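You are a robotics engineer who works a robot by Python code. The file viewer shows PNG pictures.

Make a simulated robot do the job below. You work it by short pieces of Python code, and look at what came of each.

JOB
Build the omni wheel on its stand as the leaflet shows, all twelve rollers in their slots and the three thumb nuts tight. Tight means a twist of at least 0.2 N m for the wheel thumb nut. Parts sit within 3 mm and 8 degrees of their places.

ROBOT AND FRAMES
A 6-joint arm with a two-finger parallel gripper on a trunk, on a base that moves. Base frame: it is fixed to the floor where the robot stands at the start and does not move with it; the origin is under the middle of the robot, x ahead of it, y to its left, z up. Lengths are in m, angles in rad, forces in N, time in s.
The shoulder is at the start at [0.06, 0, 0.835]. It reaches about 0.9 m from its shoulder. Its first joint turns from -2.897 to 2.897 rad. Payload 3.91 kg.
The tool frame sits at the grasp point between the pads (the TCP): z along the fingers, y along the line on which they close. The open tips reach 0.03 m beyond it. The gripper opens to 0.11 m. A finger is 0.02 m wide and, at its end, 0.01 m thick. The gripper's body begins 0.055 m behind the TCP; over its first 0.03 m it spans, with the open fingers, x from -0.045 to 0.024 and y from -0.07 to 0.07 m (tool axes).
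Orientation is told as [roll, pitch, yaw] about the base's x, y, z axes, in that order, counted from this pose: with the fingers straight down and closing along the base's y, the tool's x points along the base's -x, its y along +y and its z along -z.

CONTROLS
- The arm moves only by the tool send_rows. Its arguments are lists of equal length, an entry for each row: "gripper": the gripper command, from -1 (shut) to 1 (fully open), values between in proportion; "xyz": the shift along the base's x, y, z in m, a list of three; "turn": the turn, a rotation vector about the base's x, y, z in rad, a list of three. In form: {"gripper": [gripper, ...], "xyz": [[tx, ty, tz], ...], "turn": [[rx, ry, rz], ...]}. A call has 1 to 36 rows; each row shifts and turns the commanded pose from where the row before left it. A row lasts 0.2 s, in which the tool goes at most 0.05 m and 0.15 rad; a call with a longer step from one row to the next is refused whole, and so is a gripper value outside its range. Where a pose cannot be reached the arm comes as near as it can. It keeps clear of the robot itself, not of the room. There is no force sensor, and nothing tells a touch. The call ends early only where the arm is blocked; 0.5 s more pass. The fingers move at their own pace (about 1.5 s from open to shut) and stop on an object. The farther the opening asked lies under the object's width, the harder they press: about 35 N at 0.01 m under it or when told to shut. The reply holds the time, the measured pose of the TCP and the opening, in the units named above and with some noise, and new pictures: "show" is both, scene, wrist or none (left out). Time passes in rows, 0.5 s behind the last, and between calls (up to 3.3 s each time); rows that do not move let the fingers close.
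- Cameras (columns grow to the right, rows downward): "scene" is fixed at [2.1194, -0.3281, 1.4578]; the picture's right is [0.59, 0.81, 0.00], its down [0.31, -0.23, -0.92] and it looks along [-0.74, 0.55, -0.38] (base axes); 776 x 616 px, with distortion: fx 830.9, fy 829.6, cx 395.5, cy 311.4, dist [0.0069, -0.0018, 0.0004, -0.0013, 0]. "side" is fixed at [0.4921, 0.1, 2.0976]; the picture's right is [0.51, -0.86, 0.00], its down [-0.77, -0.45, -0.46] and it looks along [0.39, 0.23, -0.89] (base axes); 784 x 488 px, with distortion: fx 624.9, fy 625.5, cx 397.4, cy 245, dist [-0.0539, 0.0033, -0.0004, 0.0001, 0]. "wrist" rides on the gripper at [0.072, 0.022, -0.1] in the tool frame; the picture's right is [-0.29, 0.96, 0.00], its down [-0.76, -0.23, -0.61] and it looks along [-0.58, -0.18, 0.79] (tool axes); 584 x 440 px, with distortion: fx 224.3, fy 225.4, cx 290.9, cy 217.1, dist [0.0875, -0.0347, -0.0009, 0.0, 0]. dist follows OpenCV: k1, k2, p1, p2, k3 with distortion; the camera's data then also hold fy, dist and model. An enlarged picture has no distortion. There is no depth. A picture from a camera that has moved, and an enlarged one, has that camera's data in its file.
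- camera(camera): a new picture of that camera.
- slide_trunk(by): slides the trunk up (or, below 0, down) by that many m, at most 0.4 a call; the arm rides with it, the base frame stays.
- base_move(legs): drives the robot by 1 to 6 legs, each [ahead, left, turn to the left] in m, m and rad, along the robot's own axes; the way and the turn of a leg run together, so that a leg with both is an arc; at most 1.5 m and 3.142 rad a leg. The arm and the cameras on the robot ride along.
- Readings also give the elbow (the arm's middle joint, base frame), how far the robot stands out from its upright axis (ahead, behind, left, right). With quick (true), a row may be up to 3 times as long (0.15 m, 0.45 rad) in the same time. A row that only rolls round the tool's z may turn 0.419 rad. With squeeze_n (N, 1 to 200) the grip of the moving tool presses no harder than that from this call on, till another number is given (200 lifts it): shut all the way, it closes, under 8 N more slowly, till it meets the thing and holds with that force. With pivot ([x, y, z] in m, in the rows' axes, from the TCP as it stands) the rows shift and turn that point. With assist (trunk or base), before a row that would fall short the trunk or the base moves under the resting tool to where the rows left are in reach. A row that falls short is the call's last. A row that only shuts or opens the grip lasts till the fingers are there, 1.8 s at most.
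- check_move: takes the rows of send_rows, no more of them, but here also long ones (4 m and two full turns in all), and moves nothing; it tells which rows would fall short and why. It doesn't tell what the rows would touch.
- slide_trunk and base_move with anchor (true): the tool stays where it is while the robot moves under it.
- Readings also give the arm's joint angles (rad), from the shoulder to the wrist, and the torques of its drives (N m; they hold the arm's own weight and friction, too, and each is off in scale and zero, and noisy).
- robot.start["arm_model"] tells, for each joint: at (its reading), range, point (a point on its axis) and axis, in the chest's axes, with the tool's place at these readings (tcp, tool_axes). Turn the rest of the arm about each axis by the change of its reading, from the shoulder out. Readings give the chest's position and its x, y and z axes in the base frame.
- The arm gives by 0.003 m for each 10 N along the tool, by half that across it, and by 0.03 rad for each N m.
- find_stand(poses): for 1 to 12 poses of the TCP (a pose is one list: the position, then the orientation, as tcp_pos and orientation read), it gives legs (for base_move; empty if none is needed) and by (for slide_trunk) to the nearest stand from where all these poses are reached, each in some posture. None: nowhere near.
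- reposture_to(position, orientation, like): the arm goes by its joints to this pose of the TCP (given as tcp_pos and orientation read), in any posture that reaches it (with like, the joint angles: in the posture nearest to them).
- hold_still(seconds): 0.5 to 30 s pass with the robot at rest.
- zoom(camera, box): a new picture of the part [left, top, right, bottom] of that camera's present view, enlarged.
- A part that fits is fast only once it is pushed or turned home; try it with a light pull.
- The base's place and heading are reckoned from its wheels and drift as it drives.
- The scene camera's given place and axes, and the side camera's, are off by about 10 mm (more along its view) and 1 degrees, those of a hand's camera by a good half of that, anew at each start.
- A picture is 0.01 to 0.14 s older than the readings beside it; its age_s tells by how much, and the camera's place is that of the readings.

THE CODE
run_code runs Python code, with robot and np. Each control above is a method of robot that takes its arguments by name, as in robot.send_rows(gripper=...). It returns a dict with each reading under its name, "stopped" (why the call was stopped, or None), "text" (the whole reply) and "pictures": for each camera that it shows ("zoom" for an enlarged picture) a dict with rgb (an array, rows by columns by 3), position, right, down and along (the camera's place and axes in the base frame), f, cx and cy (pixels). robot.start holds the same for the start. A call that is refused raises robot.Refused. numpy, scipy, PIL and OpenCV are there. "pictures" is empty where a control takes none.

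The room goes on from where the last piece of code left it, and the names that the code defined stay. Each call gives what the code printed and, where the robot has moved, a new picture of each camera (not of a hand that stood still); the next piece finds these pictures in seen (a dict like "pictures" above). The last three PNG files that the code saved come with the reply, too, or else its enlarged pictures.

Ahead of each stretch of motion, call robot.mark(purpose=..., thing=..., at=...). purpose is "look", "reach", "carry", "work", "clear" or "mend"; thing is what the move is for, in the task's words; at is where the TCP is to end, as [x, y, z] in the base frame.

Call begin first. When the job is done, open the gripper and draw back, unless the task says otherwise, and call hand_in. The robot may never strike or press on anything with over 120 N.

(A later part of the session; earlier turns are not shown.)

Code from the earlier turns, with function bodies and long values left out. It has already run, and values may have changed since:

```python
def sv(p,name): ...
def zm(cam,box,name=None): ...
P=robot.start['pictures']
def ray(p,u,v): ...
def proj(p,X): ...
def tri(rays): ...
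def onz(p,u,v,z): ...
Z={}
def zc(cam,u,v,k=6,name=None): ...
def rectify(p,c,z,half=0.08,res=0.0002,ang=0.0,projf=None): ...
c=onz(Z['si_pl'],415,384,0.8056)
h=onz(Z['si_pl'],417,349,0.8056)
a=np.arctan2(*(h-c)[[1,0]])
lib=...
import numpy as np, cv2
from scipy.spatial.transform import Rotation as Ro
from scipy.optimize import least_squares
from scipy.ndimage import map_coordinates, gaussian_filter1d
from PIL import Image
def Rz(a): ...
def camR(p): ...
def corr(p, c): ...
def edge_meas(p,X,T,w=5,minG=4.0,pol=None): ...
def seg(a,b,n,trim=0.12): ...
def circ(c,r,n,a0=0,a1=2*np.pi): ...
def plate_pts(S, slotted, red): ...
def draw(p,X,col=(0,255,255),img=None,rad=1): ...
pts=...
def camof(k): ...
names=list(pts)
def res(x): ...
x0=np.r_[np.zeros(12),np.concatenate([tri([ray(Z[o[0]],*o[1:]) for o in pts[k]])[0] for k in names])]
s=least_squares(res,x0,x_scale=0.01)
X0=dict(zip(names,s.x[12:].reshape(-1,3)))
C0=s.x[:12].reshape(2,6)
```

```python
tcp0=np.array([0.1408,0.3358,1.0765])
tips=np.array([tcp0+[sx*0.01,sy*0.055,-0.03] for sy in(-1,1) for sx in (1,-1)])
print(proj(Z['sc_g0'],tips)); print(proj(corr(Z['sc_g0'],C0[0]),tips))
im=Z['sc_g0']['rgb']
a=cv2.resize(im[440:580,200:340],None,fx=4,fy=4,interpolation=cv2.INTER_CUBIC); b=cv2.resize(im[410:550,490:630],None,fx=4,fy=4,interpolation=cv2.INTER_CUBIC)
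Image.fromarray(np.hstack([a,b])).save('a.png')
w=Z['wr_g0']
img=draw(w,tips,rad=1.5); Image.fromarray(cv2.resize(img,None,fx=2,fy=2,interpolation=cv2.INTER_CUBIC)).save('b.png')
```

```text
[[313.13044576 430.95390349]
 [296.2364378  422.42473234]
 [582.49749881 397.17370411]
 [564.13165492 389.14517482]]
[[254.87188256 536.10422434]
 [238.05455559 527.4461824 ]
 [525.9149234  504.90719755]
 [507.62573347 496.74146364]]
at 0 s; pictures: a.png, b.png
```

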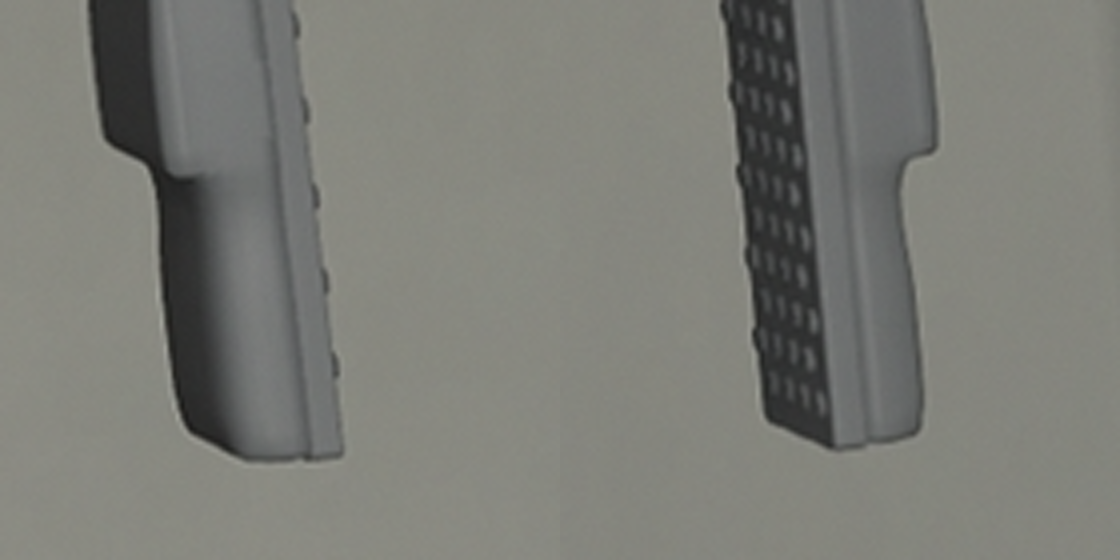

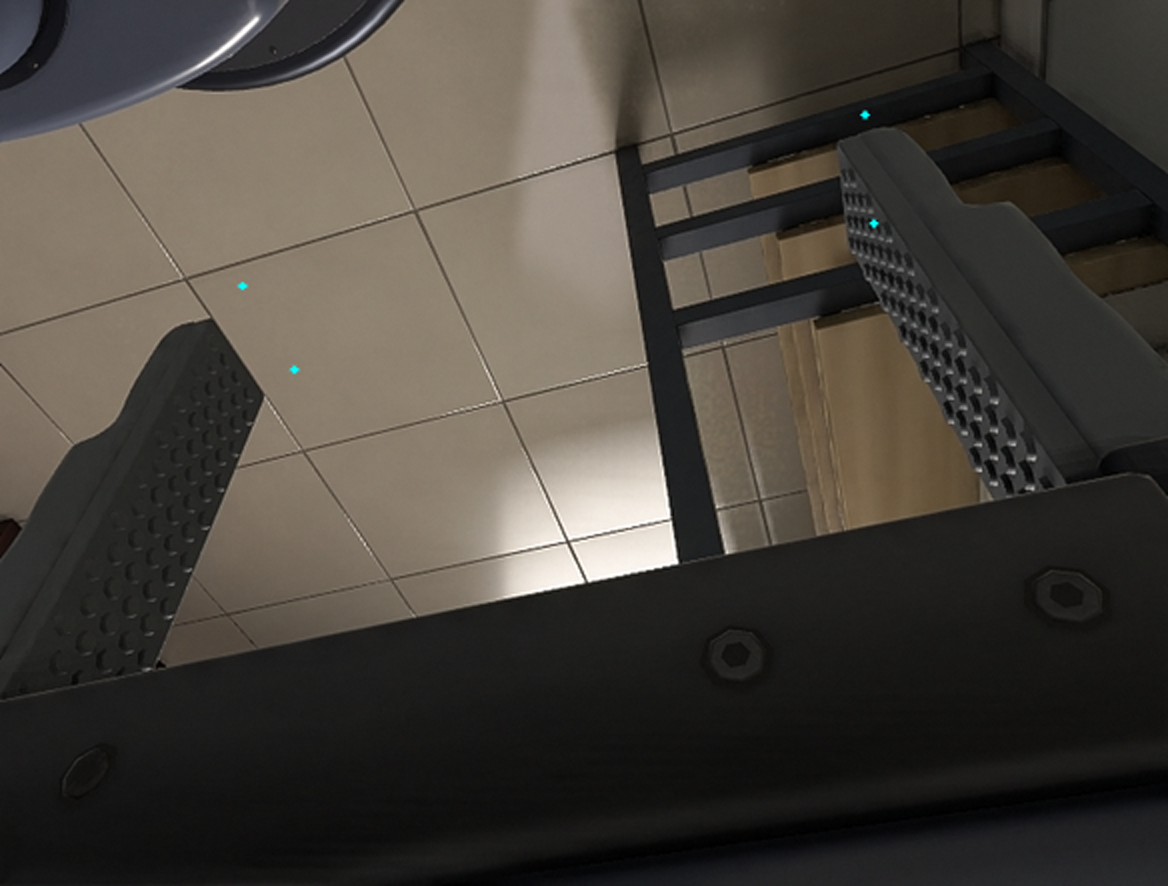

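```python
lib2=r'''
class Track(dict):
    def __init__(s,d): super().__init__(d); s.used=set()
    def __getitem__(s,k): s.used.add(k); return super().__getitem__(k)
class EV:
    # edge view: geom(par,pc)->X,T ; sel(par,pc,X,T)->mask
    def __init__(s,p,cam,geom,sel=None,sig=0.7,name='',minG=4.0): s.p,s.cam,s.geom,s.sel,s.sig,s.name,s.minG=p,cam,geom,sel,sig,name,minG; s.m=None
    def pc(s,par): return s.cam(par,s.p) if callable(s.cam) else corr(s.p,par[s.cam])
    def measure(s,par,w):
        pc=s.pc(par); X,T=s.geom(par,pc); m,n,ok=edge_meas(pc,X,T,w,s.minG)
        if s.sel is not None: ok&=s.sel(par,pc,X,T)
        s.m,s.n,s.ok=m[ok],n[ok],ok
    def res(s,par):
        pc=s.pc(par); X,T=s.geom(par,pc)
        return ((proj(pc,X[s.ok])-s.m)*s.n).sum(1)/s.sig if s.ok.any() else np.zeros(0)
    def show(s,par,img=None,k=1):
        pc=s.pc(par); X,T=s.geom(par,pc); return draw(pc,X[s.ok] if s.m is not None else X,img=img,rad=0.9)
    robust=True
class FV:
    robust=False
    def __init__(s,f,name=''): s.f,s.name=f,name
    def measure(s,par,w): pass
    def res(s,par): return np.atleast_1d(s.f(par)).ravel()
def solve(par,views,free,ws=(6,4,3),its=4,verbose=True,cov=False):
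    free=list(free); off={};n=0
    for k in free: par[k]=np.atleast_1d(np.array(par[k],float)); off[k]=n; n+=len(par[k])
    for w in ws:
        for v in views:
            if w: v.measure(par,w)
        for it in range(its):
            H=np.zeros((n,n));g=np.zeros(n)
            for v in views:
                t=Track(par); r=v.res(t); ks=[k for k in free if k in t.used]
                if not len(r) or not ks: continue
                J=[];ix=[]
                for k in ks:
                    for i in range(len(par[k])):
                        par[k][i]+=1e-6; J.append((v.res(par)-r)/1e-6); par[k][i]-=1e-6; ix.append(off[k]+i)
                J=np.array(J).T; c=max(1.2,(w or 3)/3.0) if it>0 else max(2.0,(w or 3)/1.5)
                W=1/(1+(r/c)**2)**2 if v.robust else np.ones(len(r))
                H[np.ix_(ix,ix)]+=J.T@(J*W[:,None]); g[ix]+=J.T@(r*W)
            d=-np.linalg.solve(H+np.eye(n)*1.0,g)
            for k in free: par[k]+=d[off[k]:off[k]+len(par[k])]
    if verbose:
        print(' '.join('%s:%d/%.2f'%(v.name,len(r),np.median(np.abs(r))) for v in views for r in [v.res(par)] if len(r) and v.name))
    if cov:
        C=np.linalg.inv(H+np.eye(n)); return {k:np.sqrt(np.diag(C))[off[k]:off[k]+len(par[k])] for k in free}
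SK=['ap','nw','out','s0','s1','sl','rc','rh','bc']
_pc={}
def plate_local(par,name):
    key=(tuple(par['shape']),name[1]=='s',name[0]=='r')
    if key not in _pc:
        if len(_pc)>500: _pc.clear()
        _pc[key]=plate_pts(dict(zip(SK,key[0])),key[1],key[2])
    return _pc[key]
def thick(par,name): return par['th'][0 if name[1]=='s' else 1]
def table_pose(name):
    def f(par):
        x,y,a=par[name]; return Rz(a),np.array([x,y,par['z0'][0]+thick(par,name)])
    return f
def plate_view(p,cam,name,pose=None,extra=None,sig=0.7,tag=''):
    pose=pose or table_pose(name)
    def geom(par,pc):
        X,T=plate_local(par,name); R,t=pose(par); return X@R.T+t,T@R.T
    def sel(par,pc,X,T):
        R,t=pose(par); up=R[:,2]; N=np.cross(T,up); V=pc['position']-X
        facing=(N*V).sum(1)>0
        u=proj(pc,X); tt=proj(pc,X+T*1e-4)-u; tt/=np.linalg.norm(tt,axis=1)[:,None]; d=proj(pc,X-up*0.007)-u
        wd=np.abs(d[:,0]*tt[:,1]-d[:,1]*tt[:,0])
        m=~(facing&(wd<3.5)&(wd>0.4))
        if extra is not None: m&=extra(par,pc,X,T)
        return m
    return EV(p,cam,geom,sel,sig,tag or name)
def plate_bottom_view(p,cam,name):
    pose=table_pose(name)
    def geom(par,pc):
        X,T=plate_local(par,name); r=np.linalg.norm(X[:,:2],axis=1)
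        X0,_=plate_pts(dict(zip(SK,SH0)),name[1]=='s',name[0]=='r')
        a=np.arctan2(X0[:,1],X0[:,0])-(np.pi/6 if name[0]=='r' else 0); a=(a+np.pi/6)%(np.pi/3)-np.pi/6; rr=np.linalg.norm(X0[:,:2],axis=1)*np.cos(a)
        m=(np.abs(rr-SH0[0])<1e-5)|(np.abs(rr-SH0[2])<1e-5)
        R,t=pose(par); return (X[m]-[0,0,thick(par,name)])@R.T+t,T[m]@R.T
    def sel(par,pc,X,T):
        N=np.cross(T,[0,0,1.]); V=pc['position']-X; V[:,2]=0; V/=np.linalg.norm(V,axis=1)[:,None]
        return (N*V).sum(1)>0.6
    return EV(p,cam,geom,sel,1.0,name+'b')
SH0=np.array([0.044,0.019,0.0643,0.0547,0.0613,0.0275,0.012,0.0045,0.030])
'''
exec(lib2)
par={'sc':C0[0].copy(),'si':C0[1].copy(),'z0':np.array([0.8258]),'th':np.array([0.020,0.012]),'shape':SH0*1.005}
for k in ['yc','rs','ys','rc']:
    d=X0[k+'0']-X0[k]; par[k]=np.r_[X0[k][:2],np.arctan2(d[1],d[0])]
Vpl=[plate_view(Z[c+'_'+k],c,k,tag=c+k) for k in ['yc','rs','ys','rc'] for c in ['sc','si']]
Vpb=[plate_bottom_view(Z[c+'_'+k],c,k) for k in ['yc','rs','ys','rc'] for c in ['sc','si']]
for k in names:
    if k[:2] not in('yc','rs','ys','rc'): par['p'+k]=X0[k].copy()
def ptres(par):
    r=[]
    for k,obs in pts.items():
        if 'p'+k in par:
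            for o in obs: r+=list((proj(corr(Z[o[0]],par[o[0][:2]]),par['p'+k])[0]-o[1:])/0.7)
    for g in (['studA','studB','studC'],['c1','c2','c3'],['n1','n2','n3']):
        z=np.array([par['p'+k][2] for k in g]); r+=list((z-z.mean())/0.0001)
    return np.array(r)
Vpt=FV(ptres,'pts')
Vprior=FV(lambda par:np.r_[par['sc']/[.007,.007,.014,.014,.014,.014],par['si']/[.007,.007,.014,.014,.014,.014]],'prior')
Vtie0=FV(lambda par:(proj(corr(Z['sc_g0'],par['sc']),tips[[0,2,3]])-[[285.4,553.8],[558.3,521.8],[541.1,514.6]])/4,'tie')
pk=['p'+k for k in names if 'p'+k in par]
solve(par,Vpl+Vpb+[Vpt,Vprior],['sc','si','z0','th','shape','yc','rs','ys','rc']+pk,ws=(6,4,3))
sd=solve(par,Vpl+Vpb+[Vpt,Vprior,Vtie0],['sc','si','z0','th','shape','yc','rs','ys','rc']+pk,ws=(0,3),its=8,cov=True)
for k in par: print(k,par[k].round(4),sd[k].round(4))
Image.fromarray(Vpb[4].show(par,Vpl[4].show(par))).save('a.png');Image.fromarray(Vpb[3].show(par,Vpl[3].show(par))).save('b.png')
```

```text
scyc:208/0.36 siyc:179/0.42 scrs:230/0.14 sirs:206/0.15 scys:235/0.15 siys:239/0.18 scrc:210/0.32 sirc:187/0.29 ycb:14/0.98 ycb:26/0.44 rsb:23/0.21 rsb:14/0.06 ysb:24/0.40 ysb:28/0.27 rcb:28/1.03 rcb:27/0.24 pts:45/0.27 prior:12/0.21
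scyc:208/0.37 siyc:179/0.42 scrs:229/0.14 sirs:206/0.15 scys:236/0.15 siys:239/0.18 scrc:210/0.31 sirc:187/0.29 ycb:14/0.85 ycb:27/0.48 rsb:23/0.33 rsb:14/0.10 ysb:24/0.55 ysb:28/0.24 rcb:28/0.90 rcb:28/0.23 pts:45/0.27 prior:12/0.49 tie:6/0.17
sc [-0.0001 -0.0042  0.0036  0.0254  0.0068 -0.0082] [0.0065 0.0024 0.0105 0.0002 0.0031 0.0013]
si [ 0.0035  0.0023 -0.0088  0.0058 -0.0143 -0.0021] [0.0056 0.0042 0.008  0.0008 0.0018 0.003 ]
z0 [0.834] [0.0036]
th [0.0178 0.0097] [0.0001 0.0001]
shape [0.0437 0.0189 0.0641 0.0542 0.0611 0.0273 0.0119 0.0046 0.0298] [0.0003 0.0002 0.0005 0.0004 0.0005 0.0002 0.0001 0.     0.0002]
yc [0.7239 0.3698 0.5311] [0.0066 0.0039 0.0034]
rs [0.7541 0.5203 0.5315] [0.0065 0.0048 0.0034]
ys [ 0.9081  0.3887 -1.0415] [0.006  0.0043 0.0034]
rc [0.9164 0.5376 1.5779] [0.0061 0.0051 0.0034]
pstudA [1.0882 0.5413 0.9338] [0.0059 0.0053 0.0029]
pstudB [1.1186 0.5    0.9338] [0.0059 0.0052 0.0029]
pstudC [1.1394 0.5475 0.9337] [0.0059 0.0055 0.0029]
pc1 [1.1965 0.4652 0.8453] [0.0059 0.0052 0.0036]
pc2 [1.0513 0.4481 0.8454] [0.0059 0.0048 0.0036]
pc3 [1.1797 0.6113 0.8453] [0.006  0.0059 0.0036]
pn1 [1.3737 0.5858 0.8488] [0.0063 0.0061 0.0036]
pn2 [1.5331 0.5243 0.8488] [0.0068 0.0062 0.0036]
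pn3 [1.5228 0.4307 0.8488] [0.0066 0.0058 0.0036]
at 0 s; pictures: a.png, b.png
```

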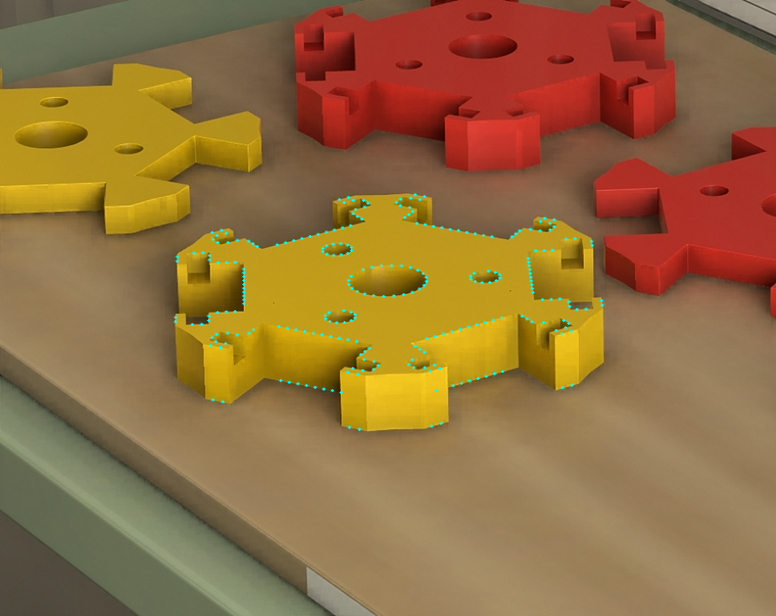

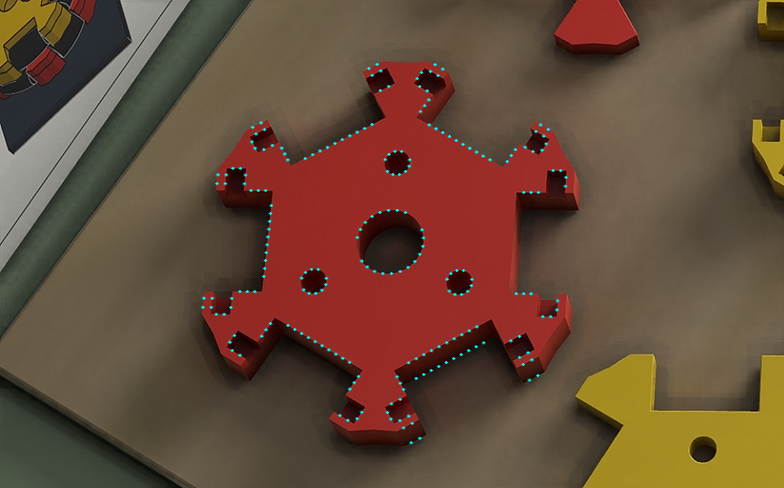

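```python
lib3=r'''
def roller_geom(Rm,t,rs,pc):
    # axis = Rm[:,0]; rs: rmax, half length, rend, axle r, axle half length
    rm,hl,re,ra,al=rs; ax=Rm[:,0]; C=pc['position']-t
    ca=C@ax; cp=C-ca*ax; D=np.linalg.norm(cp); e1=cp/D; e2=np.cross(ax,e1)
    Xs=[];Ts=[];ok=[]
    s=np.linspace(-0.92,0.92,15)*hl
    r=rm-(rm-re)*(s/hl)**2; dr=-2*(rm-re)*s/hl**2
    cs=(r+dr*(ca-s))/D; good=np.abs(cs)<0.95; cs=np.clip(cs,-.95,.95); sn=np.sqrt(1-cs**2)
    for sg in(1,-1):
        rad=cs[:,None]*e1+sg*sn[:,None]*e2
        Xs.append(t+s[:,None]*ax+r[:,None]*rad); T=ax+dr[:,None]*rad; Ts.append(T/np.linalg.norm(T,axis=1)[:,None]); ok.append(good)
    ph=np.linspace(0,2*np.pi,20,endpoint=False)+0.1
    rad=np.cos(ph)[:,None]*e1+np.sin(ph)[:,None]*e2; tan=-np.sin(ph)[:,None]*e1+np.cos(ph)[:,None]*e2
    for sg in(1,-1):
        X=t+sg*hl*ax+re*rad; V=pc['position']-X
        nb=rad+sg*2*(rm-re)/hl*ax; vb=(nb*V).sum(1)>0; vf=sg*(V@ax)>0
        Xs.append(X);Ts.append(tan);ok.append(vb|vf)
        X=t+sg*al*ax+ra*rad[::2]; V=pc['position']-X; vb=(rad[::2]*V).sum(1)>0; vf=sg*(V@ax)>0
        hid=False
        if sg*ca<hl: hid=(al-hl)*D/max(abs(ca-sg*al),1e-6)<re+0.001
        Xs.append(X);Ts.append(tan[::2]);ok.append((vb^vf)&(not hid))
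        for s2 in(1,-1):
            ss=sg*(hl+(al-hl)*np.array([0.3,0.5,0.7]))
            Xs.append(t+ss[:,None]*ax+s2*ra*e2);Ts.append(np.tile(ax,(3,1)));ok.append(np.full(3,sg*ca>hl*0.5 or abs(ca)<0.25*D))
    return np.vstack(Xs),np.vstack(Ts),np.concatenate(ok)
def roller_view(p,cam,pose,tag='',extra=None,sig=0.8):
    def geom(par,pc): R,t=pose(par); return roller_geom(R,t,par['rsh'],pc)[:2]
    def sel(par,pc,X,T):
        R,t=pose(par); m=roller_geom(R,t,par['rsh'],pc)[2]
        return m&extra(par,pc,X,T) if extra else m
    return EV(p,cam,geom,sel,sig,tag)
def rol_table(i):
    def f(par):
        x,y,a=par['r%d'%i]; return Rz(a),np.array([x,y,par['z0'][0]+par['rz'][0]])
    return f
def stud_xy(par,k):
    x,y,a=par['st']; return np.array([x,y,0])+Rz(a+k*2*np.pi/3)@[par['shape'][8],0,0]
def stud_view(p,cam,zlo=0.003,zhi=0.055,tag='stud',ks=(0,1,2),extra=None,hub=True):
    # ssh: hub top above board, stud r, stud length, hub r
    def geom(par,pc):
        hz,r,L,hr=par['ssh']; zb=par['z0'][0]+hz; Xs=[];Ts=[]
        for k in ks:
            c=stud_xy(par,k); v=pc['position']-c; v[2]=0; D=np.linalg.norm(v); v/=D; e=np.array([-v[1],v[0],0]); cs=r/D
            for sg in(1,-1):
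                o=c+r*(cs*v+sg*np.sqrt(1-cs*cs)*e)
                X,T=seg(o+[0,0,zb+zlo],o+[0,0,zb+zhi],14,0);Xs.append(X);Ts.append(T)
            if hub:
                a=np.arctan2(v[1],v[0]); X,T=circ(c+[0,0,zb],r,6,a-1.2,a+1.2);Xs.append(X);Ts.append(T)
        if hub:
            X,T=circ([par['st'][0],par['st'][1],zb],hr,48);Xs.append(X);Ts.append(T)
        return np.vstack(Xs),np.vstack(Ts)
    return EV(p,cam,geom,extra,0.8,tag)
def nut_geom(R,t,ns):
    # t: top centre; ns: hole r, apothem
    X,T=circ((0,0,0),ns[0],20); Xs=[X];Ts=[-T]
    for k in range(12):
        h=ns[1]*np.tan(np.pi/12); X,T=seg((ns[1],-h,0),(ns[1],h,0),3,0.25); Q=Rz(k*np.pi/6); Xs.append(X@Q.T);Ts.append(T@Q.T)
    return np.vstack(Xs)@R.T+t,np.vstack(Ts)@R.T
def nut_view(p,cam,i,tag=''):
    def geom(par,pc):
        x,y,a=par['n%d'%i]; return nut_geom(Rz(a),np.array([x,y,par['z0'][0]+par['nsh'][2]]),par['nsh'])
    return EV(p,cam,geom,None,0.8,tag)
'''
exec(lib3)
Vscale=FV(lambda par:(par['shape'][8]-0.030)/0.00001,'scale')
solve(par,Vpl+Vpb+[Vpt,Vprior,Vtie0,Vscale],['sc','si','z0','th','shape','yc','rs','ys','rc']+pk,ws=(0,3),its=6)
print(par['shape'].round(5),par['th'],par['z0'])
cs=corr(Z['si_ro'],par['si'])
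ruv=[(200,301),(280,339),(361,378),(443,417),(266,207),(344,243),(424,280),(506,317),(329,117),(406,152),(485,187),(565,222)]
par['rz']=np.array([0.012]);par['rsh']=np.array([0.012,0.018,0.0095,0.003,0.026])
Vr=[]
def fz(cam,X,k=6,name=None):
    u=proj(corr(P[cam],par[cam[:2]]),X)[0]; return zc(cam,u[0],u[1],k,name)
for i,uv in enumerate(ruv):
    c=onz(cs,*uv,par['z0'][0]+0.012); par['r%d'%i]=np.array([c[0],c[1],0.0])
    for cam in('scene','side'):
        Z[cam[:2]+'_r%d'%i]=fz(cam,c); Vr.append(roller_view(Z[cam[:2]+'_r%d'%i],cam[:2],rol_table(i),cam[:2]+str(i)))
rk=['r%d'%i for i in range(12)]
solve(par,Vr,rk,ws=(8,5),verbose=False)
solve(par,Vr,rk+['rz','rsh'],ws=(5,3,3))
for k in rk+['rz','rsh']: print(k,par[k].round(4))
def crop(img,u,h=110,k=3):
    u=np.round(u).astype(int); im=cv2.copyMakeBorder(img,h,h,h,h,cv2.BORDER_CONSTANT)
    return cv2.resize(im[u[1]:u[1]+2*h,u[0]:u[0]+2*h],None,fx=k,fy=k,interpolation=cv2.INTER_CUBIC)
Image.fromarray(np.hstack([crop(v.show(par),proj(v.pc(par),rol_table(7)(par)[1])[0],90) for v in Vr[14:16]])).save('a.png')
```

```text
scyc:208/0.36 siyc:179/0.42 scrs:229/0.14 sirs:206/0.15 scys:236/0.15 siys:239/0.18 scrc:210/0.31 sirc:186/0.29 ycb:14/0.84 ycb:27/0.48 rsb:23/0.34 rsb:14/0.10 ysb:24/0.55 ysb:28/0.24 rcb:28/0.89 rcb:28/0.22 pts:45/0.27 prior:12/0.43 tie:6/0.20 scale:1/0.03
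[0.04396 0.01904 0.06446 0.05452 0.06145 0.02745 0.01197 0.00458 0.03   ] [0.01788279 0.00979198] [0.83179679]
sc0:69/0.16 si0:74/0.17 sc1:68/0.13 si1:74/0.18 sc2:69/0.25 si2:75/0.28 sc3:68/0.19 si3:75/0.18 sc4:70/0.21 si4:70/0.27 sc5:70/0.13 si5:70/0.16 sc6:70/0.11 si6:70/0.23 sc7:68/0.13 si7:70/0.16 sc8:74/0.17 si8:70/0.21 sc9:74/0.12 si9:70/0.20 sc10:70/0.17 si10:70/0.33 sc11:70/0.13 si11:70/0.13
r0 [1.2854 0.5176 0.0071]
r1 [1.2858 0.4576 0.0071]
r2 [1.2862 0.3977 0.0058]
r3 [1.2865 0.3376 0.0067]
r4 [1.3753 0.5184 0.0062]
r5 [1.3758 0.4583 0.0074]
r6 [1.3762 0.3983 0.0072]
r7 [1.3766 0.3383 0.0068]
r8 [1.4654 0.519  0.0075]
r9 [1.4657 0.4591 0.0092]
r10 [1.4661 0.399  0.0081]
r11 [1.4665 0.339  0.0078]
rz [0.0123]
rsh [0.0124 0.018  0.0102 0.003  0.0256]
at 0 s; pictures: a.png
```

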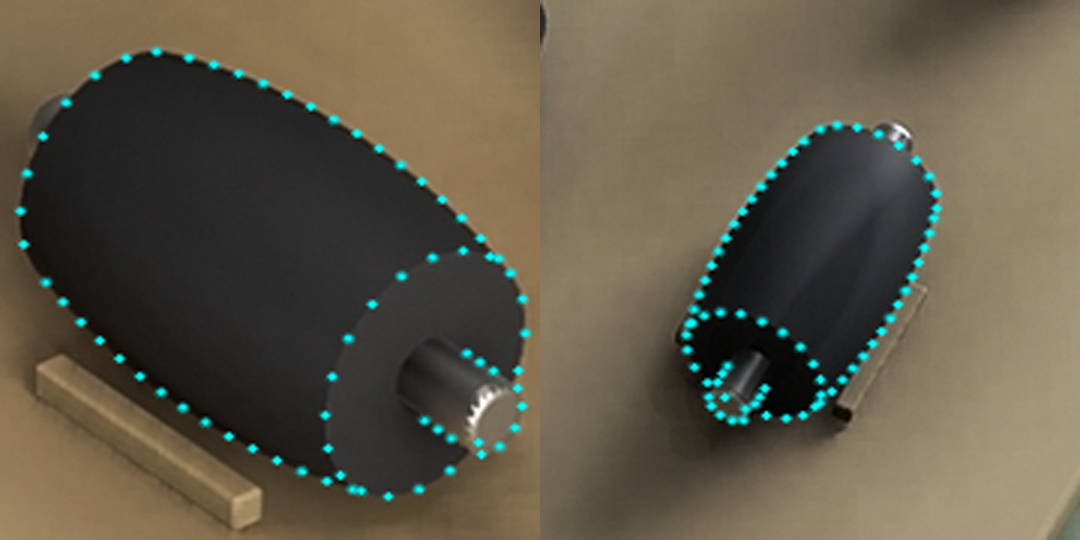

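```python
sp=np.array([par['pstud'+k] for k in 'ABC']); c=sp.mean(0); d=sp[2]-c
par['st']=np.array([c[0],c[1],np.arctan2(d[1],d[0])]); par['ssh']=np.array([0.034,0.004,0.068,0.04])
Z['sc_st6']=fz('scene',c-[0,0,0.04],6,'c.png'); Z['si_st6']=fz('side',c-[0,0,0.04],6)
hb=tri([ray(corr(Z['sc_st'],par['sc']),481,330),ray(corr(Z['si_st'],par['si']),342,159)]);print(hb,c,par['z0'])
par['ssh'][0]=hb[0][2]-par['z0'][0]
Vs=[stud_view(Z['sc_st6'],'sc',zhi=0.05),stud_view(Z['si_st6'],'si',zhi=0.05)]
solve(par,Vs,['st','ssh'],ws=(6,4,3)); print(par['st'],par['ssh'])
par['nsh']=np.array([0.0042,0.0118,par['pn1'][2]-par['z0'][0]])
Vn=[]
for i in (1,2,3):
    X=par['pn%d'%i]; best=None
    vs=[]
    for cam in('scene','side'):
        Z[cam[:2]+'_n%d'%i]=fz(cam,X); vs.append(nut_view(Z[cam[:2]+'_n%d'%i],cam[:2],i,cam[:2]+'n%d'%i))
    Vn+=vs; par['n%d'%i]=np.r_[X[:2],0.]
solve(par,Vn,['n1','n2','n3','nsh'],ws=(4,3,2)); print([par['n%d'%i].round(4) for i in(1,2,3)],par['nsh'])
Image.fromarray(np.hstack([crop(v.show(par),proj(v.pc(par),c-[0,0,0.04])[0],170,2) for v in Vs])).save('a.png')
Image.fromarray(np.vstack([np.hstack([crop(v.p['rgb'],proj(v.pc(par),par['pn%d'%(j+1)]-[0,0,0.005])[0],65,3) for j,v in enumerate(Vn[s::2])]) for s in (0,1)])).save('b.png')
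```

```text
(array([1.13926887, 0.55035867, 0.86803361]), [np.float64(0.00041071044409997365), np.float64(0.00041071044409987786)]) [1.1153928  0.53186802 0.93209686] [0.83179679]
stud:142/0.38 stud:147/0.43
[1.1150262  0.53225092 0.63456702] [0.03577834 0.00392236 0.068      0.03977848]
scn1:55/0.35 sin1:55/0.47 scn2:56/0.46 sin2:56/0.45 scn3:56/0.35 sin3:55/0.41
[array([ 1.3749,  0.5884, -0.1927]), array([ 1.5353,  0.5264, -0.0075]), array([ 1.5248,  0.4321, -0.1281])] [0.00434471 0.0123338  0.0148027 ]
at 0 s; pictures: c.png, a.png, b.png
```

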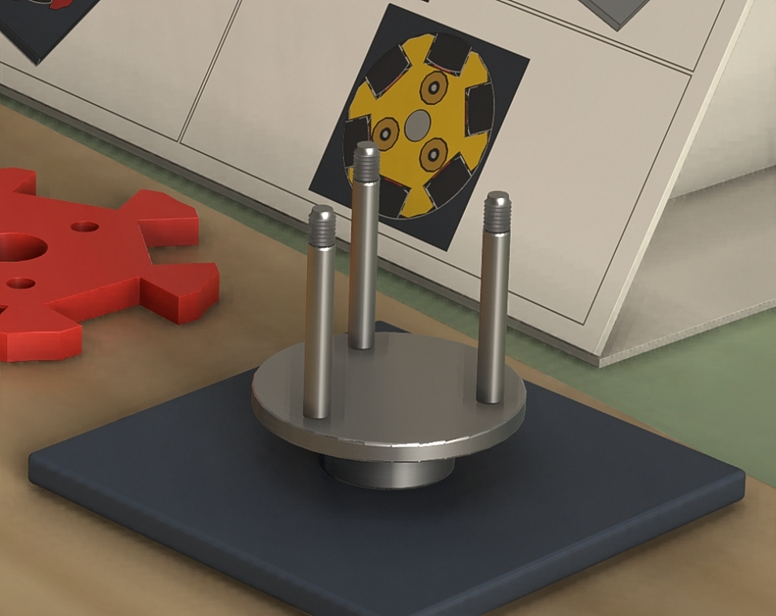

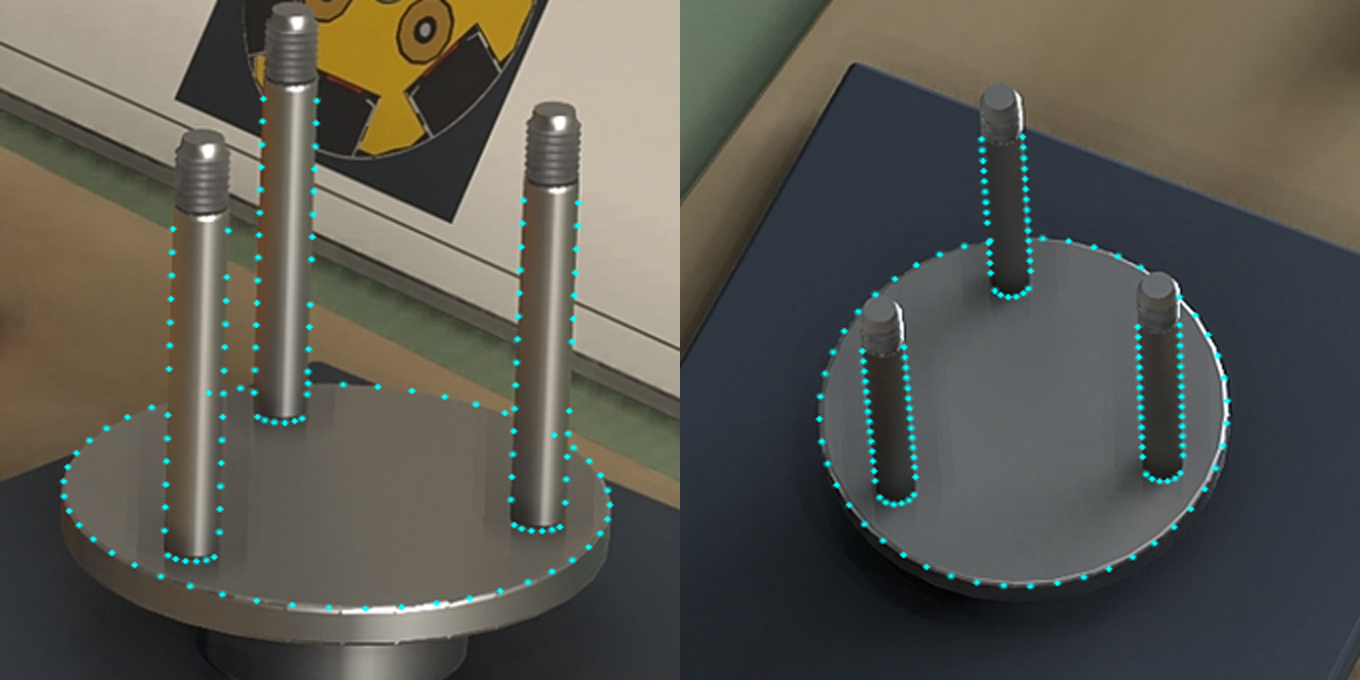

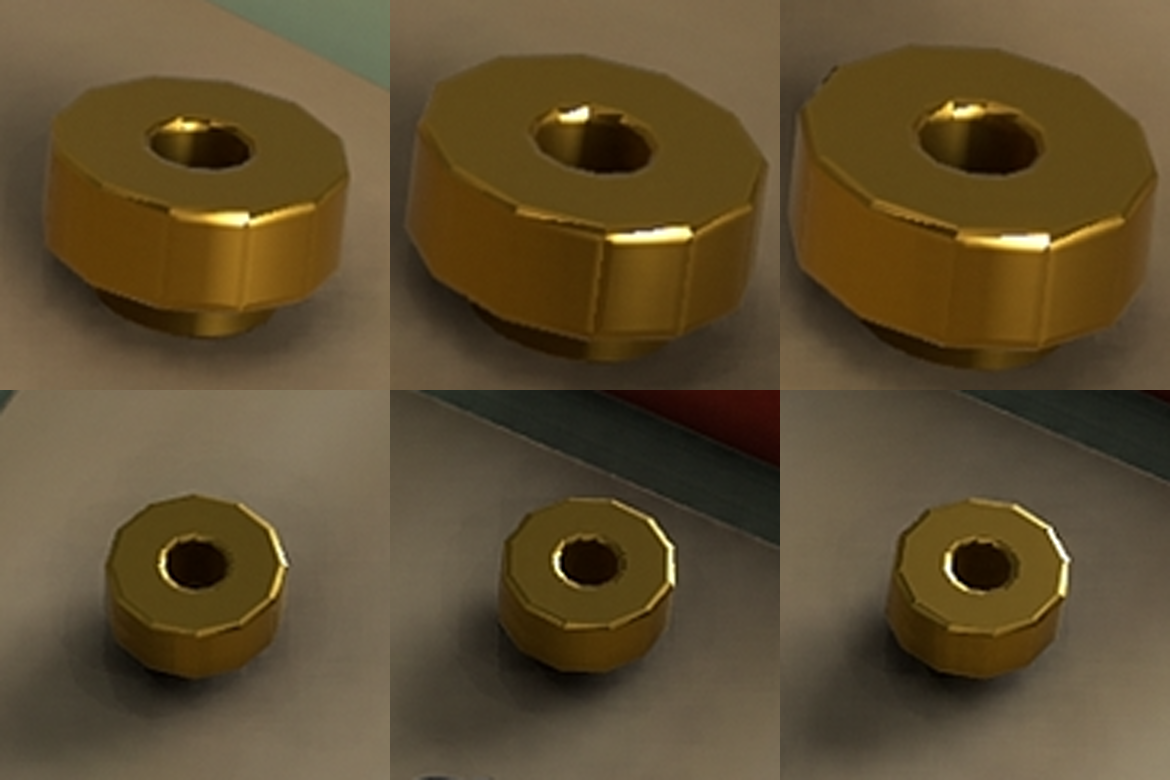

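```python
cS=corr(P['scene'],par['sc']); cI=corr(P['side'],par['si'])
print('corner',tri([ray(cS,178,322),ray(cI,350,475)]))
zt=0.82
for uv in [(350,475),(470,278),(632,2)]: print(onz(cI,*uv,zt).round(3))
for uv in [(178,322),(400,483),(575,612)]: print(onz(cS,*uv,zt).round(3))
print('leaflet',tri([ray(cI,122,265),ray(cS,402,171)])[0],tri([ray(cI,252,107),ray(cS,544,207)])[0],tri([ray(cI,224,347),ray(cS,349,291)])[0],tri([ray(cI,325,203),ray(cS,480,349)])[0])
print('tray',tri([ray(cI,531,96),ray(cS,592,531)]),tri([ray(cI,488,35),ray(cS,692,479)]))
AM=robot.start['arm_model']
def fk(q,full=False):
    R=np.eye(3);t=np.zeros(3);ps=[]
    for i in range(7):
        a=np.array(AM['axis'][i]);p=np.array(AM['point'][i]); ps.append(R@p+t)
        if np.linalg.norm(a)<0.5: continue
        Q=Ro.from_rotvec(a/np.linalg.norm(a)*(q[i]-AM['at'][i])).as_matrix()
        t=R@(p-Q@p)+t; R=R@Q
    out=R@np.array(AM['tcp'])+t, R@np.array(AM['tool_axes']).T
    return out+(np.array(ps),) if full else out
R0=np.diag([-1.,1,-1])
def rpy2R(o): return Ro.from_euler('xyz',o).as_matrix()@R0
def R2rpy(R): return Ro.from_matrix(R@R0.T).as_euler('xyz')
def ik(pos,R,chest,q0):
    cp,cR=chest; idx=[0,1,3,4,5,6]
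    def f(x):
        q=np.zeros(7);q[idx]=x;p,Q=fk(q)
        return np.r_[cR@p+cp-pos,0.2*Ro.from_matrix(cR@Q@R.T).as_rotvec()]
    s=least_squares(f,np.array(q0)[idx]); q=np.zeros(7);q[idx]=s.x
    return q,np.linalg.norm(s.fun)
for zc_ in (1.0,1.05,1.1):
    ch=(np.array([1.14,-0.06,zc_]),Rz(np.pi/2))
    for k in ['rs','yc','st','r8','r3','n2']:
        print(zc_,k,[ (q.round(2)[[0,1,3,5]].tolist(),round(e,4)) for z in (0.868,0.97) for q,e in [ik(np.r_[par[k][:2],z],rpy2R([0,0,np.pi/2]),ch,[0,0.8,0,1,0,1.3,0])]])
zm('scene',[150,300,520,616],'a.png');
```

```text
corner (array([0.56658229, 0.27057742, 0.8151954 ]), [np.float64(0.0005085213462889252), np.float64(0.0005085213462889428)])
[0.566 0.269 0.82 ]
[1.062 0.268 0.82 ]
[2.093 0.275 0.82 ]
[0.578 0.267 0.82 ]
[1.327 0.277 0.82 ]
[1.648 0.279 0.82 ]
leaflet [0.63816113 0.79490769 1.08432554] [1.05830724 0.81260961 1.08421251] [0.64477274 0.64337279 0.82968628] [1.05764242 0.66312566 0.82747609]
tray (array([1.58651585, 0.37184307, 0.85122164]), [np.float64(0.0014027669742414206), np.float64(0.0014027669742415253)]) (array([1.63746268, 0.52120199, 0.91268038]), [np.float64(0.02396539835537903), np.float64(0.023965398355378895)])
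1.0 rs [([-0.64, 1.19, 0.57, 1.39], np.float64(0.0)), ([-0.64, 1.12, 0.4, 1.63], np.float64(0.0))]
1.0 yc [([-0.85, 0.92, 1.1, 1.12], np.float64(0.0)), ([-0.85, 0.79, 1.0, 1.35], np.float64(0.0))]
1.0 st [([-0.05, 0.85, 1.23, 1.06], np.float64(0.0)), ([-0.05, 0.72, 1.12, 1.3], np.float64(0.0))]
1.0 r8 [([0.56, 1.05, 0.83, 1.26], np.float64(0.0)), ([0.56, 0.96, 0.7, 1.48], np.float64(0.0))]
1.0 r3 [([0.41, 0.51, 1.85, 0.78], np.float64(0.0)), ([0.41, 0.31, 1.74, 1.09], np.float64(0.0))]
1.0 n2 [([0.64, 1.21, 0.51, 1.41], np.float64(0.0)), ([0.64, 1.15, 0.33, 1.66], np.float64(0.0))]
1.05 rs [([-0.64, 1.25, 0.6, 1.3], np.float64(0.0)), ([-0.64, 1.14, 0.5, 1.5], np.float64(0.0))]
1.05 yc [([-0.85, 1.0, 1.12, 1.02], np.float64(0.0)), ([-0.85, 0.85, 1.06, 1.24], np.float64(0.0))]
1.05 st [([-0.05, 0.93, 1.25, 0.96], np.float64(0.0)), ([-0.05, 0.78, 1.19, 1.18], np.float64(0.0))]
1.05 r8 [([0.56, 1.12, 0.85, 1.16], np.float64(0.0)), ([0.56, 1.0, 0.78, 1.36], np.float64(0.0))]
1.05 r3 [([0.41, 0.63, 1.87, 0.64], np.float64(0.0)), ([0.41, 0.4, 1.8, 0.94], np.float64(0.0))]
1.05 n2 [([0.64, 1.27, 0.54, 1.32], np.float64(0.0)), ([0.64, 1.17, 0.45, 1.53], np.float64(0.0))]
1.1 rs [([-0.64, 1.33, 0.59, 1.22], np.float64(0.0)), ([-0.64, 1.19, 0.56, 1.39], np.float64(0.0))]
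1.1 yc [([-0.85, 1.08, 1.12, 0.93], np.float64(0.0)), ([-0.85, 0.91, 1.1, 1.13], np.float64(0.0))]
1.1 st [([-0.05, 1.03, 1.25, 0.87], np.float64(0.0)), ([-0.05, 0.85, 1.23, 1.07], np.float64(0.0))]
1.1 r8 [([0.56, 1.21, 0.85, 1.08], np.float64(0.0)), ([0.56, 1.05, 0.83, 1.26], np.float64(0.0))]
1.1 r3 [([0.41, 0.77, 1.87, 0.5], np.float64(0.0)), ([0.41, 0.51, 1.85, 0.79], np.float64(0.0))]
1.1 n2 [([0.64, 1.35, 0.54, 1.25], np.float64(0.0)), ([0.64, 1.21, 0.51, 1.42], np.float64(0.0))]
at 0 s; pictures: a.png
```

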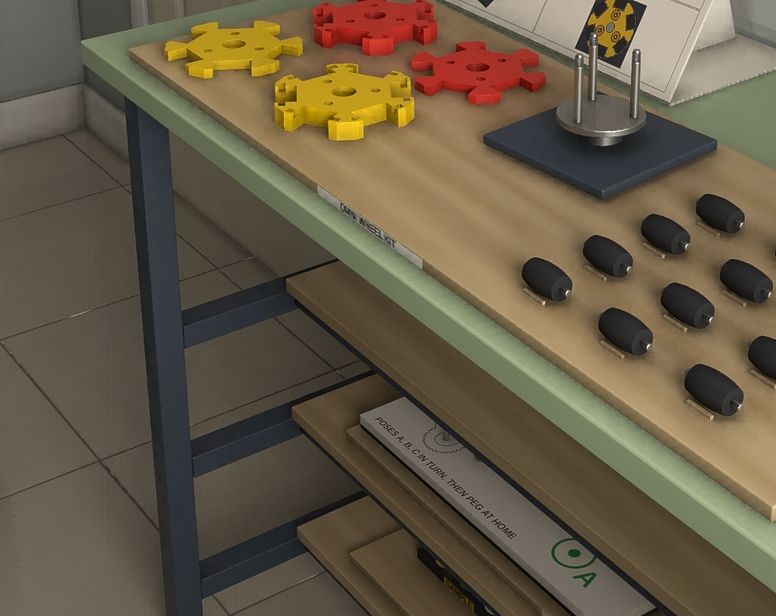

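```python
path=[np.array([0.85,-0.2])*s for s in np.linspace(0,1,6)]+[np.array([1.0,-0.18]),np.array([1.14,-0.07])]
Xc=np.vstack([circ([p[0],p[1],0],0.32,60)[0] for p in path])
w=P['wrist']; ok=(Xc-w['position'])@w['along']>0.62*np.linalg.norm(Xc-w['position'],axis=1)
Image.fromarray(cv2.resize(draw(w,Xc[ok],rad=0.7),None,fx=1.6,fy=1.6)).save('a.png');Image.fromarray(draw(cI,Xc)).save('b.png')
print(onz(w,135,255,0),onz(w,100,280,0))
print(robot.find_stand(poses=[list(np.r_[par[k][:2],0.868,0,0,1.57]) for k in ['rs','yc','st','r8','r3','n2']])['text'])
```

```text
[ 0.93484972 -1.09870183  0.        ] [ 1.09433219 -1.54534736  0.        ]
legs: [[1.05, 0.15, 0.0], [0.0, 0.0, 0.262]]
by: 0.3
at 0 s; pictures: scene, wrist, side, a.png, b.png
```

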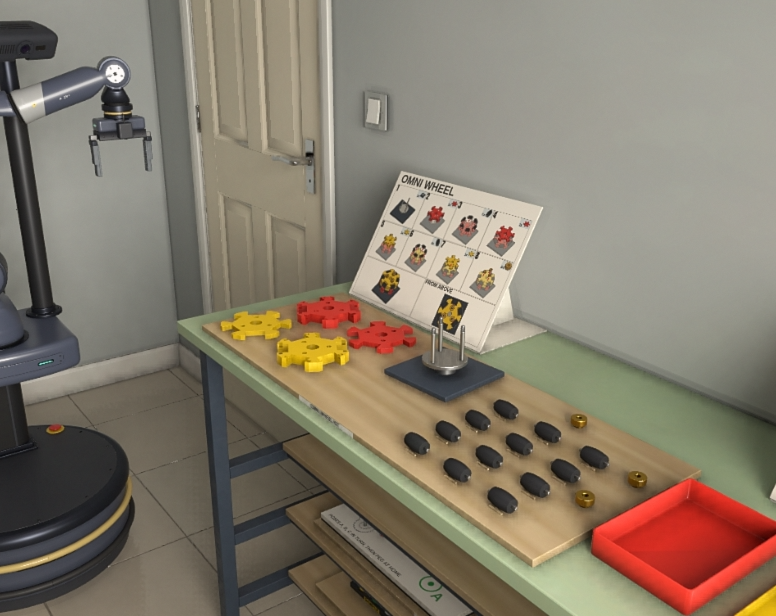

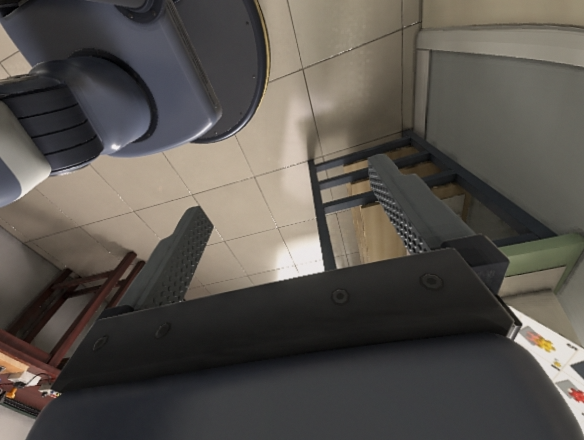

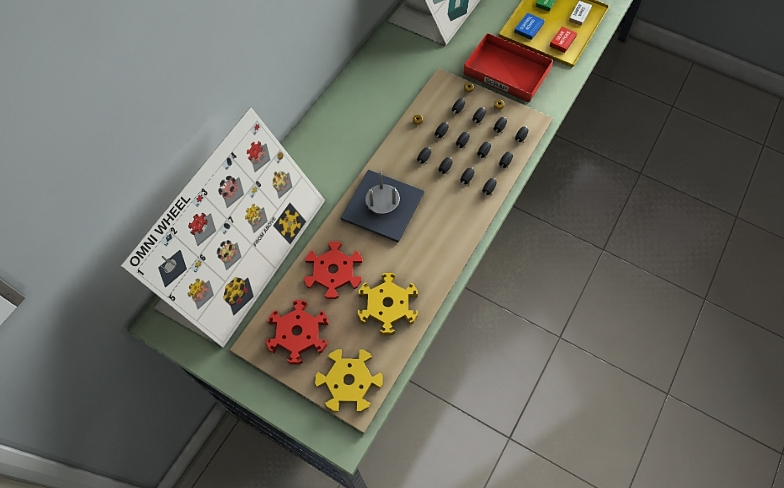

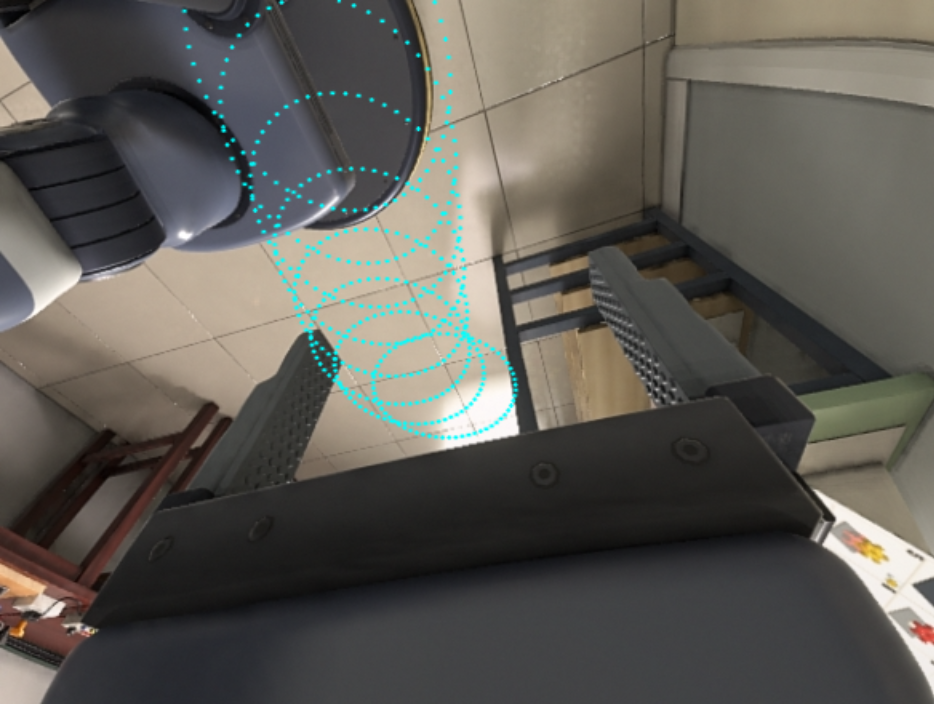

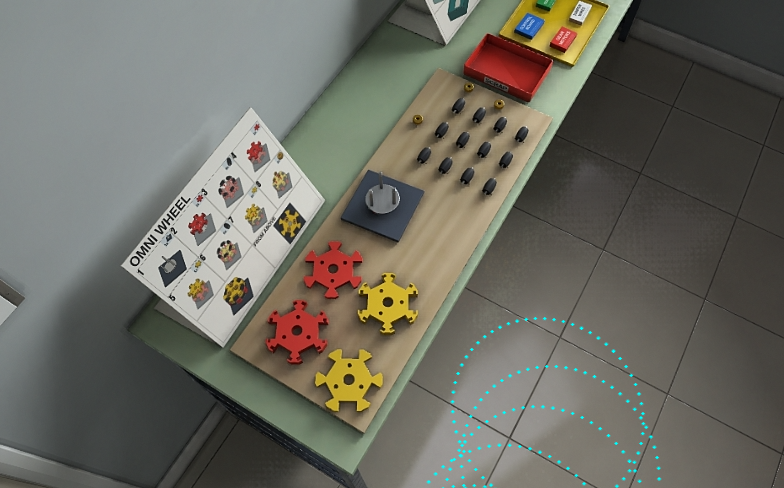

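```python
LOG=[]
def st(r,pr=True):
    global last
    last=r; LOG.append({k:v for k,v in r.items() if k not in('pictures','text')})
    if pr: print('t',r['time_s'],'tcp',r['tcp_pos'],'o',r['orientation'],'w',r['grip_width'],'q',r['joint angles'],'tq',r['joint torques'],'chz',r['chest position'][2],'stopped',r['stopped'])
    return r
robot.mark(purpose='reach',thing='red slotted plate',at=[0.752,0.521,0.865])
r=st(robot.slide_trunk(by=0.21))
r=st(robot.base_move(legs=[[0.85,-0.2,0],[0.330,-0.126,1.5708]]))
print(r['text'])
```

```text
t 3.1 tcp [0.1408, 0.3361, 1.2855] o [-0.002, -0.001, 0.0] w 0.1101 q [-1.333, 0.131, 0.0, 1.108, 0.0, 1.904, 1.333] tq [-0.41, -8.08, 0.8, -8.42, -0.03, 0.07, 0.1] chz 1.0439 stopped None
t 11.5 tcp [0.8309, 0.0708, 1.2857] o [-0.001, 0.001, 1.572] w 0.1101 q [-1.333, 0.131, 0.0, 1.107, 0.0, 1.904, 1.333] tq [-0.3, -8.88, 0.79, -8.02, -0.04, -0.02, 0.14] chz 1.044 stopped None
time_s: 11.5
tcp_pos: [0.8309, 0.0708, 1.2857]
orientation: [-0.001, 0.001, 1.572]
grip_width: 0.1101
joint angles: [-1.333, 0.131, 0.0, 1.107, 0.0, 1.904, 1.333]
joint torques: [-0.3, -8.88, 0.79, -8.02, -0.04, -0.02, 0.14]
elbow: [1.1485, -0.0061, 1.4096]
trunk travel left (down, up): [-0.485, 0.105]
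robot x, y, heading: [1.1696, -0.0706, 1.574]
stands out: [0.296, 0.296, 0.407, 0.296]
chest position: [1.1659, -0.0708, 1.044]
chest axes: [[0.0006, 1.0, 0.0003], [-1.0, 0.0006, -0.001], [-0.001, -0.0003, 1.0]]
cut short: leg 2
at 12 s; pictures: scene, wrist, side
```

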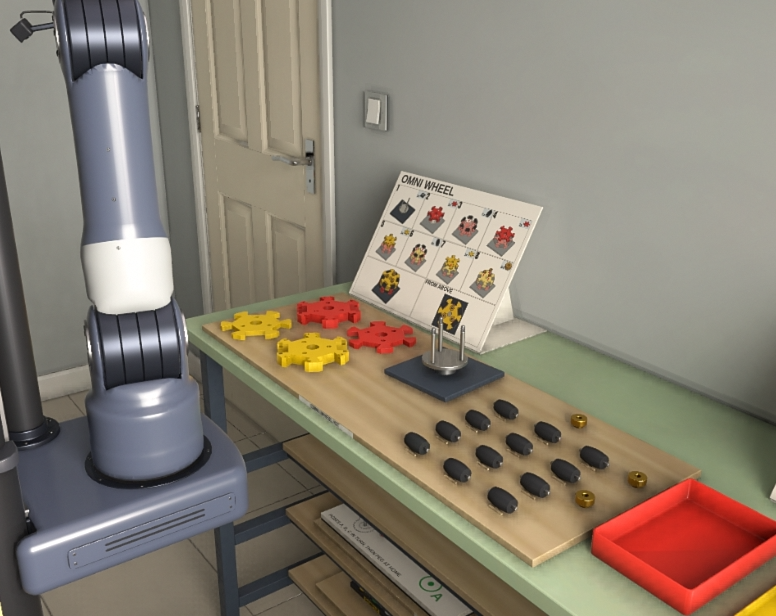

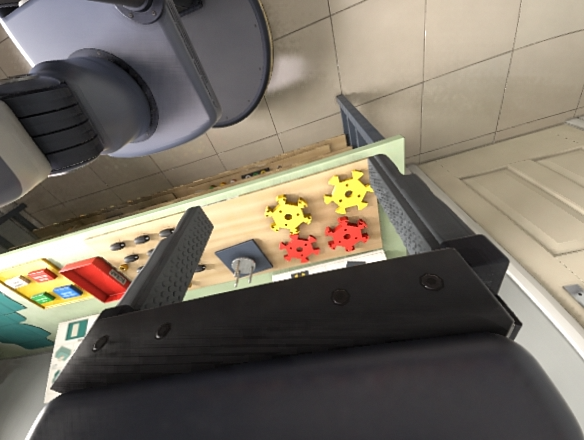

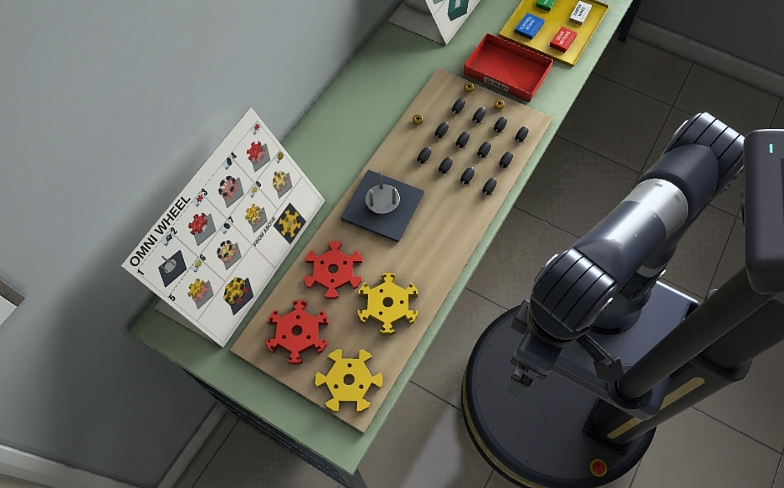

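```python
def wz(X,k=6,name=None,c=None):
    # zoom the wrist camera on world point X
    p=robot.camera(camera='wrist')['pictures']['wrist']
    u=proj(corr(p,par.get('wr',np.zeros(6))),X)[0]
    return zc('wrist',u[0],u[1],k,name)
r=robot.camera(camera='wrist'); print(r.keys()); print(r['text'])
for i in range(4):
    p=robot.camera(camera='wrist')['pictures']['wrist']; print(p['position'],p['right'],p['down'],p['along'])
W={}
W['a_pl']=zc('wrist',320,220,4,'a.png'); W['a_st']=zc('wrist',243,262,6,'b.png'); W['a_ro']=zc('wrist',140,250,6,'c.png')
print({k:v for k,v in W['a_pl'].items() if k!='rgb'})
```

```text
dict_keys(['stopped', 'text', 'taken', 'pictures'])
taken
[ 8.0780e-01 -1.0000e-04  1.3862e+00] [-0.9566  0.2914 -0.0017] [0.2301 0.7588 0.6092] [ 0.1788  0.5824 -0.793 ]
[ 8.0780e-01 -1.0000e-04  1.3862e+00] [-0.9566  0.2914 -0.0017] [0.2301 0.7588 0.6092] [ 0.1788  0.5824 -0.793 ]
[ 8.0780e-01 -1.0000e-04  1.3862e+00] [-0.9566  0.2914 -0.0017] [0.2301 0.7588 0.6092] [ 0.1788  0.5824 -0.793 ]
[ 8.0780e-01 -1.0000e-04  1.3862e+00] [-0.9566  0.2914 -0.0017] [0.2301 0.7588 0.6092] [ 0.1788  0.5824 -0.793 ]
{'position': array([ 8.0780e-01, -1.0000e-04,  1.3862e+00]), 'right': array([-0.9566,  0.2914, -0.0017]), 'down': array([0.2301, 0.7588, 0.6092]), 'along': array([ 0.1788,  0.5824, -0.793 ]), 'f': 908.2, 'cx': 176.9, 'cy': 209.6, 'age_s': 0.02}
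at 12 s; pictures: a.png, b.png, c.png
```

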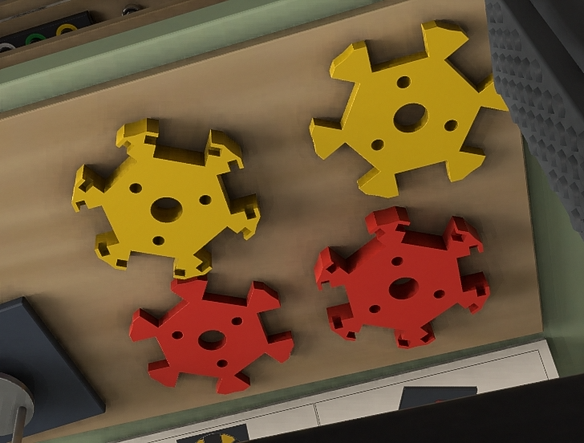

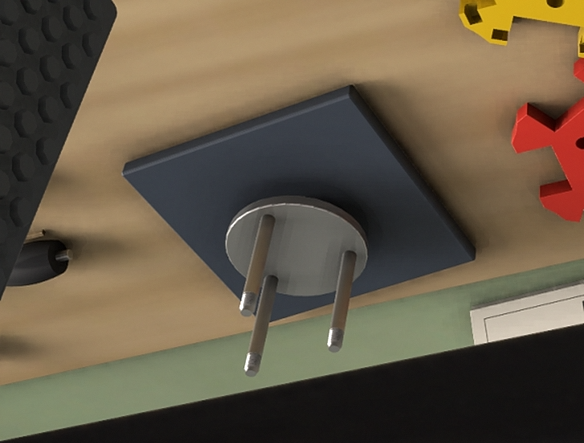

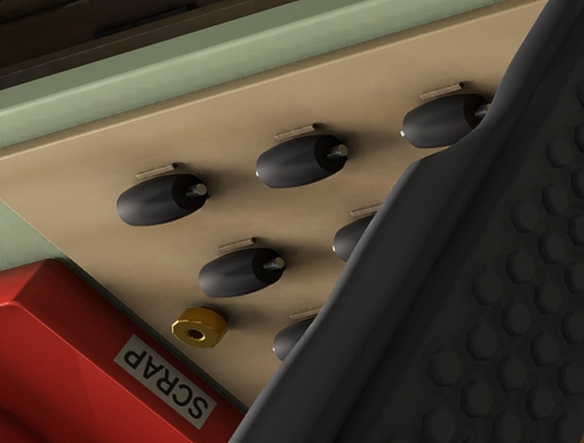

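```python
W['a_fl']=zc('wrist',180,245,4,'a.png'); W['a_fr']=zc('wrist',400,200,4,'b.png')
Z['si_ga']=zc('side',530,365,6,'c.png')
ra=LOG[-1]
```

```text
at 12 s; pictures: a.png, b.png, c.png
```

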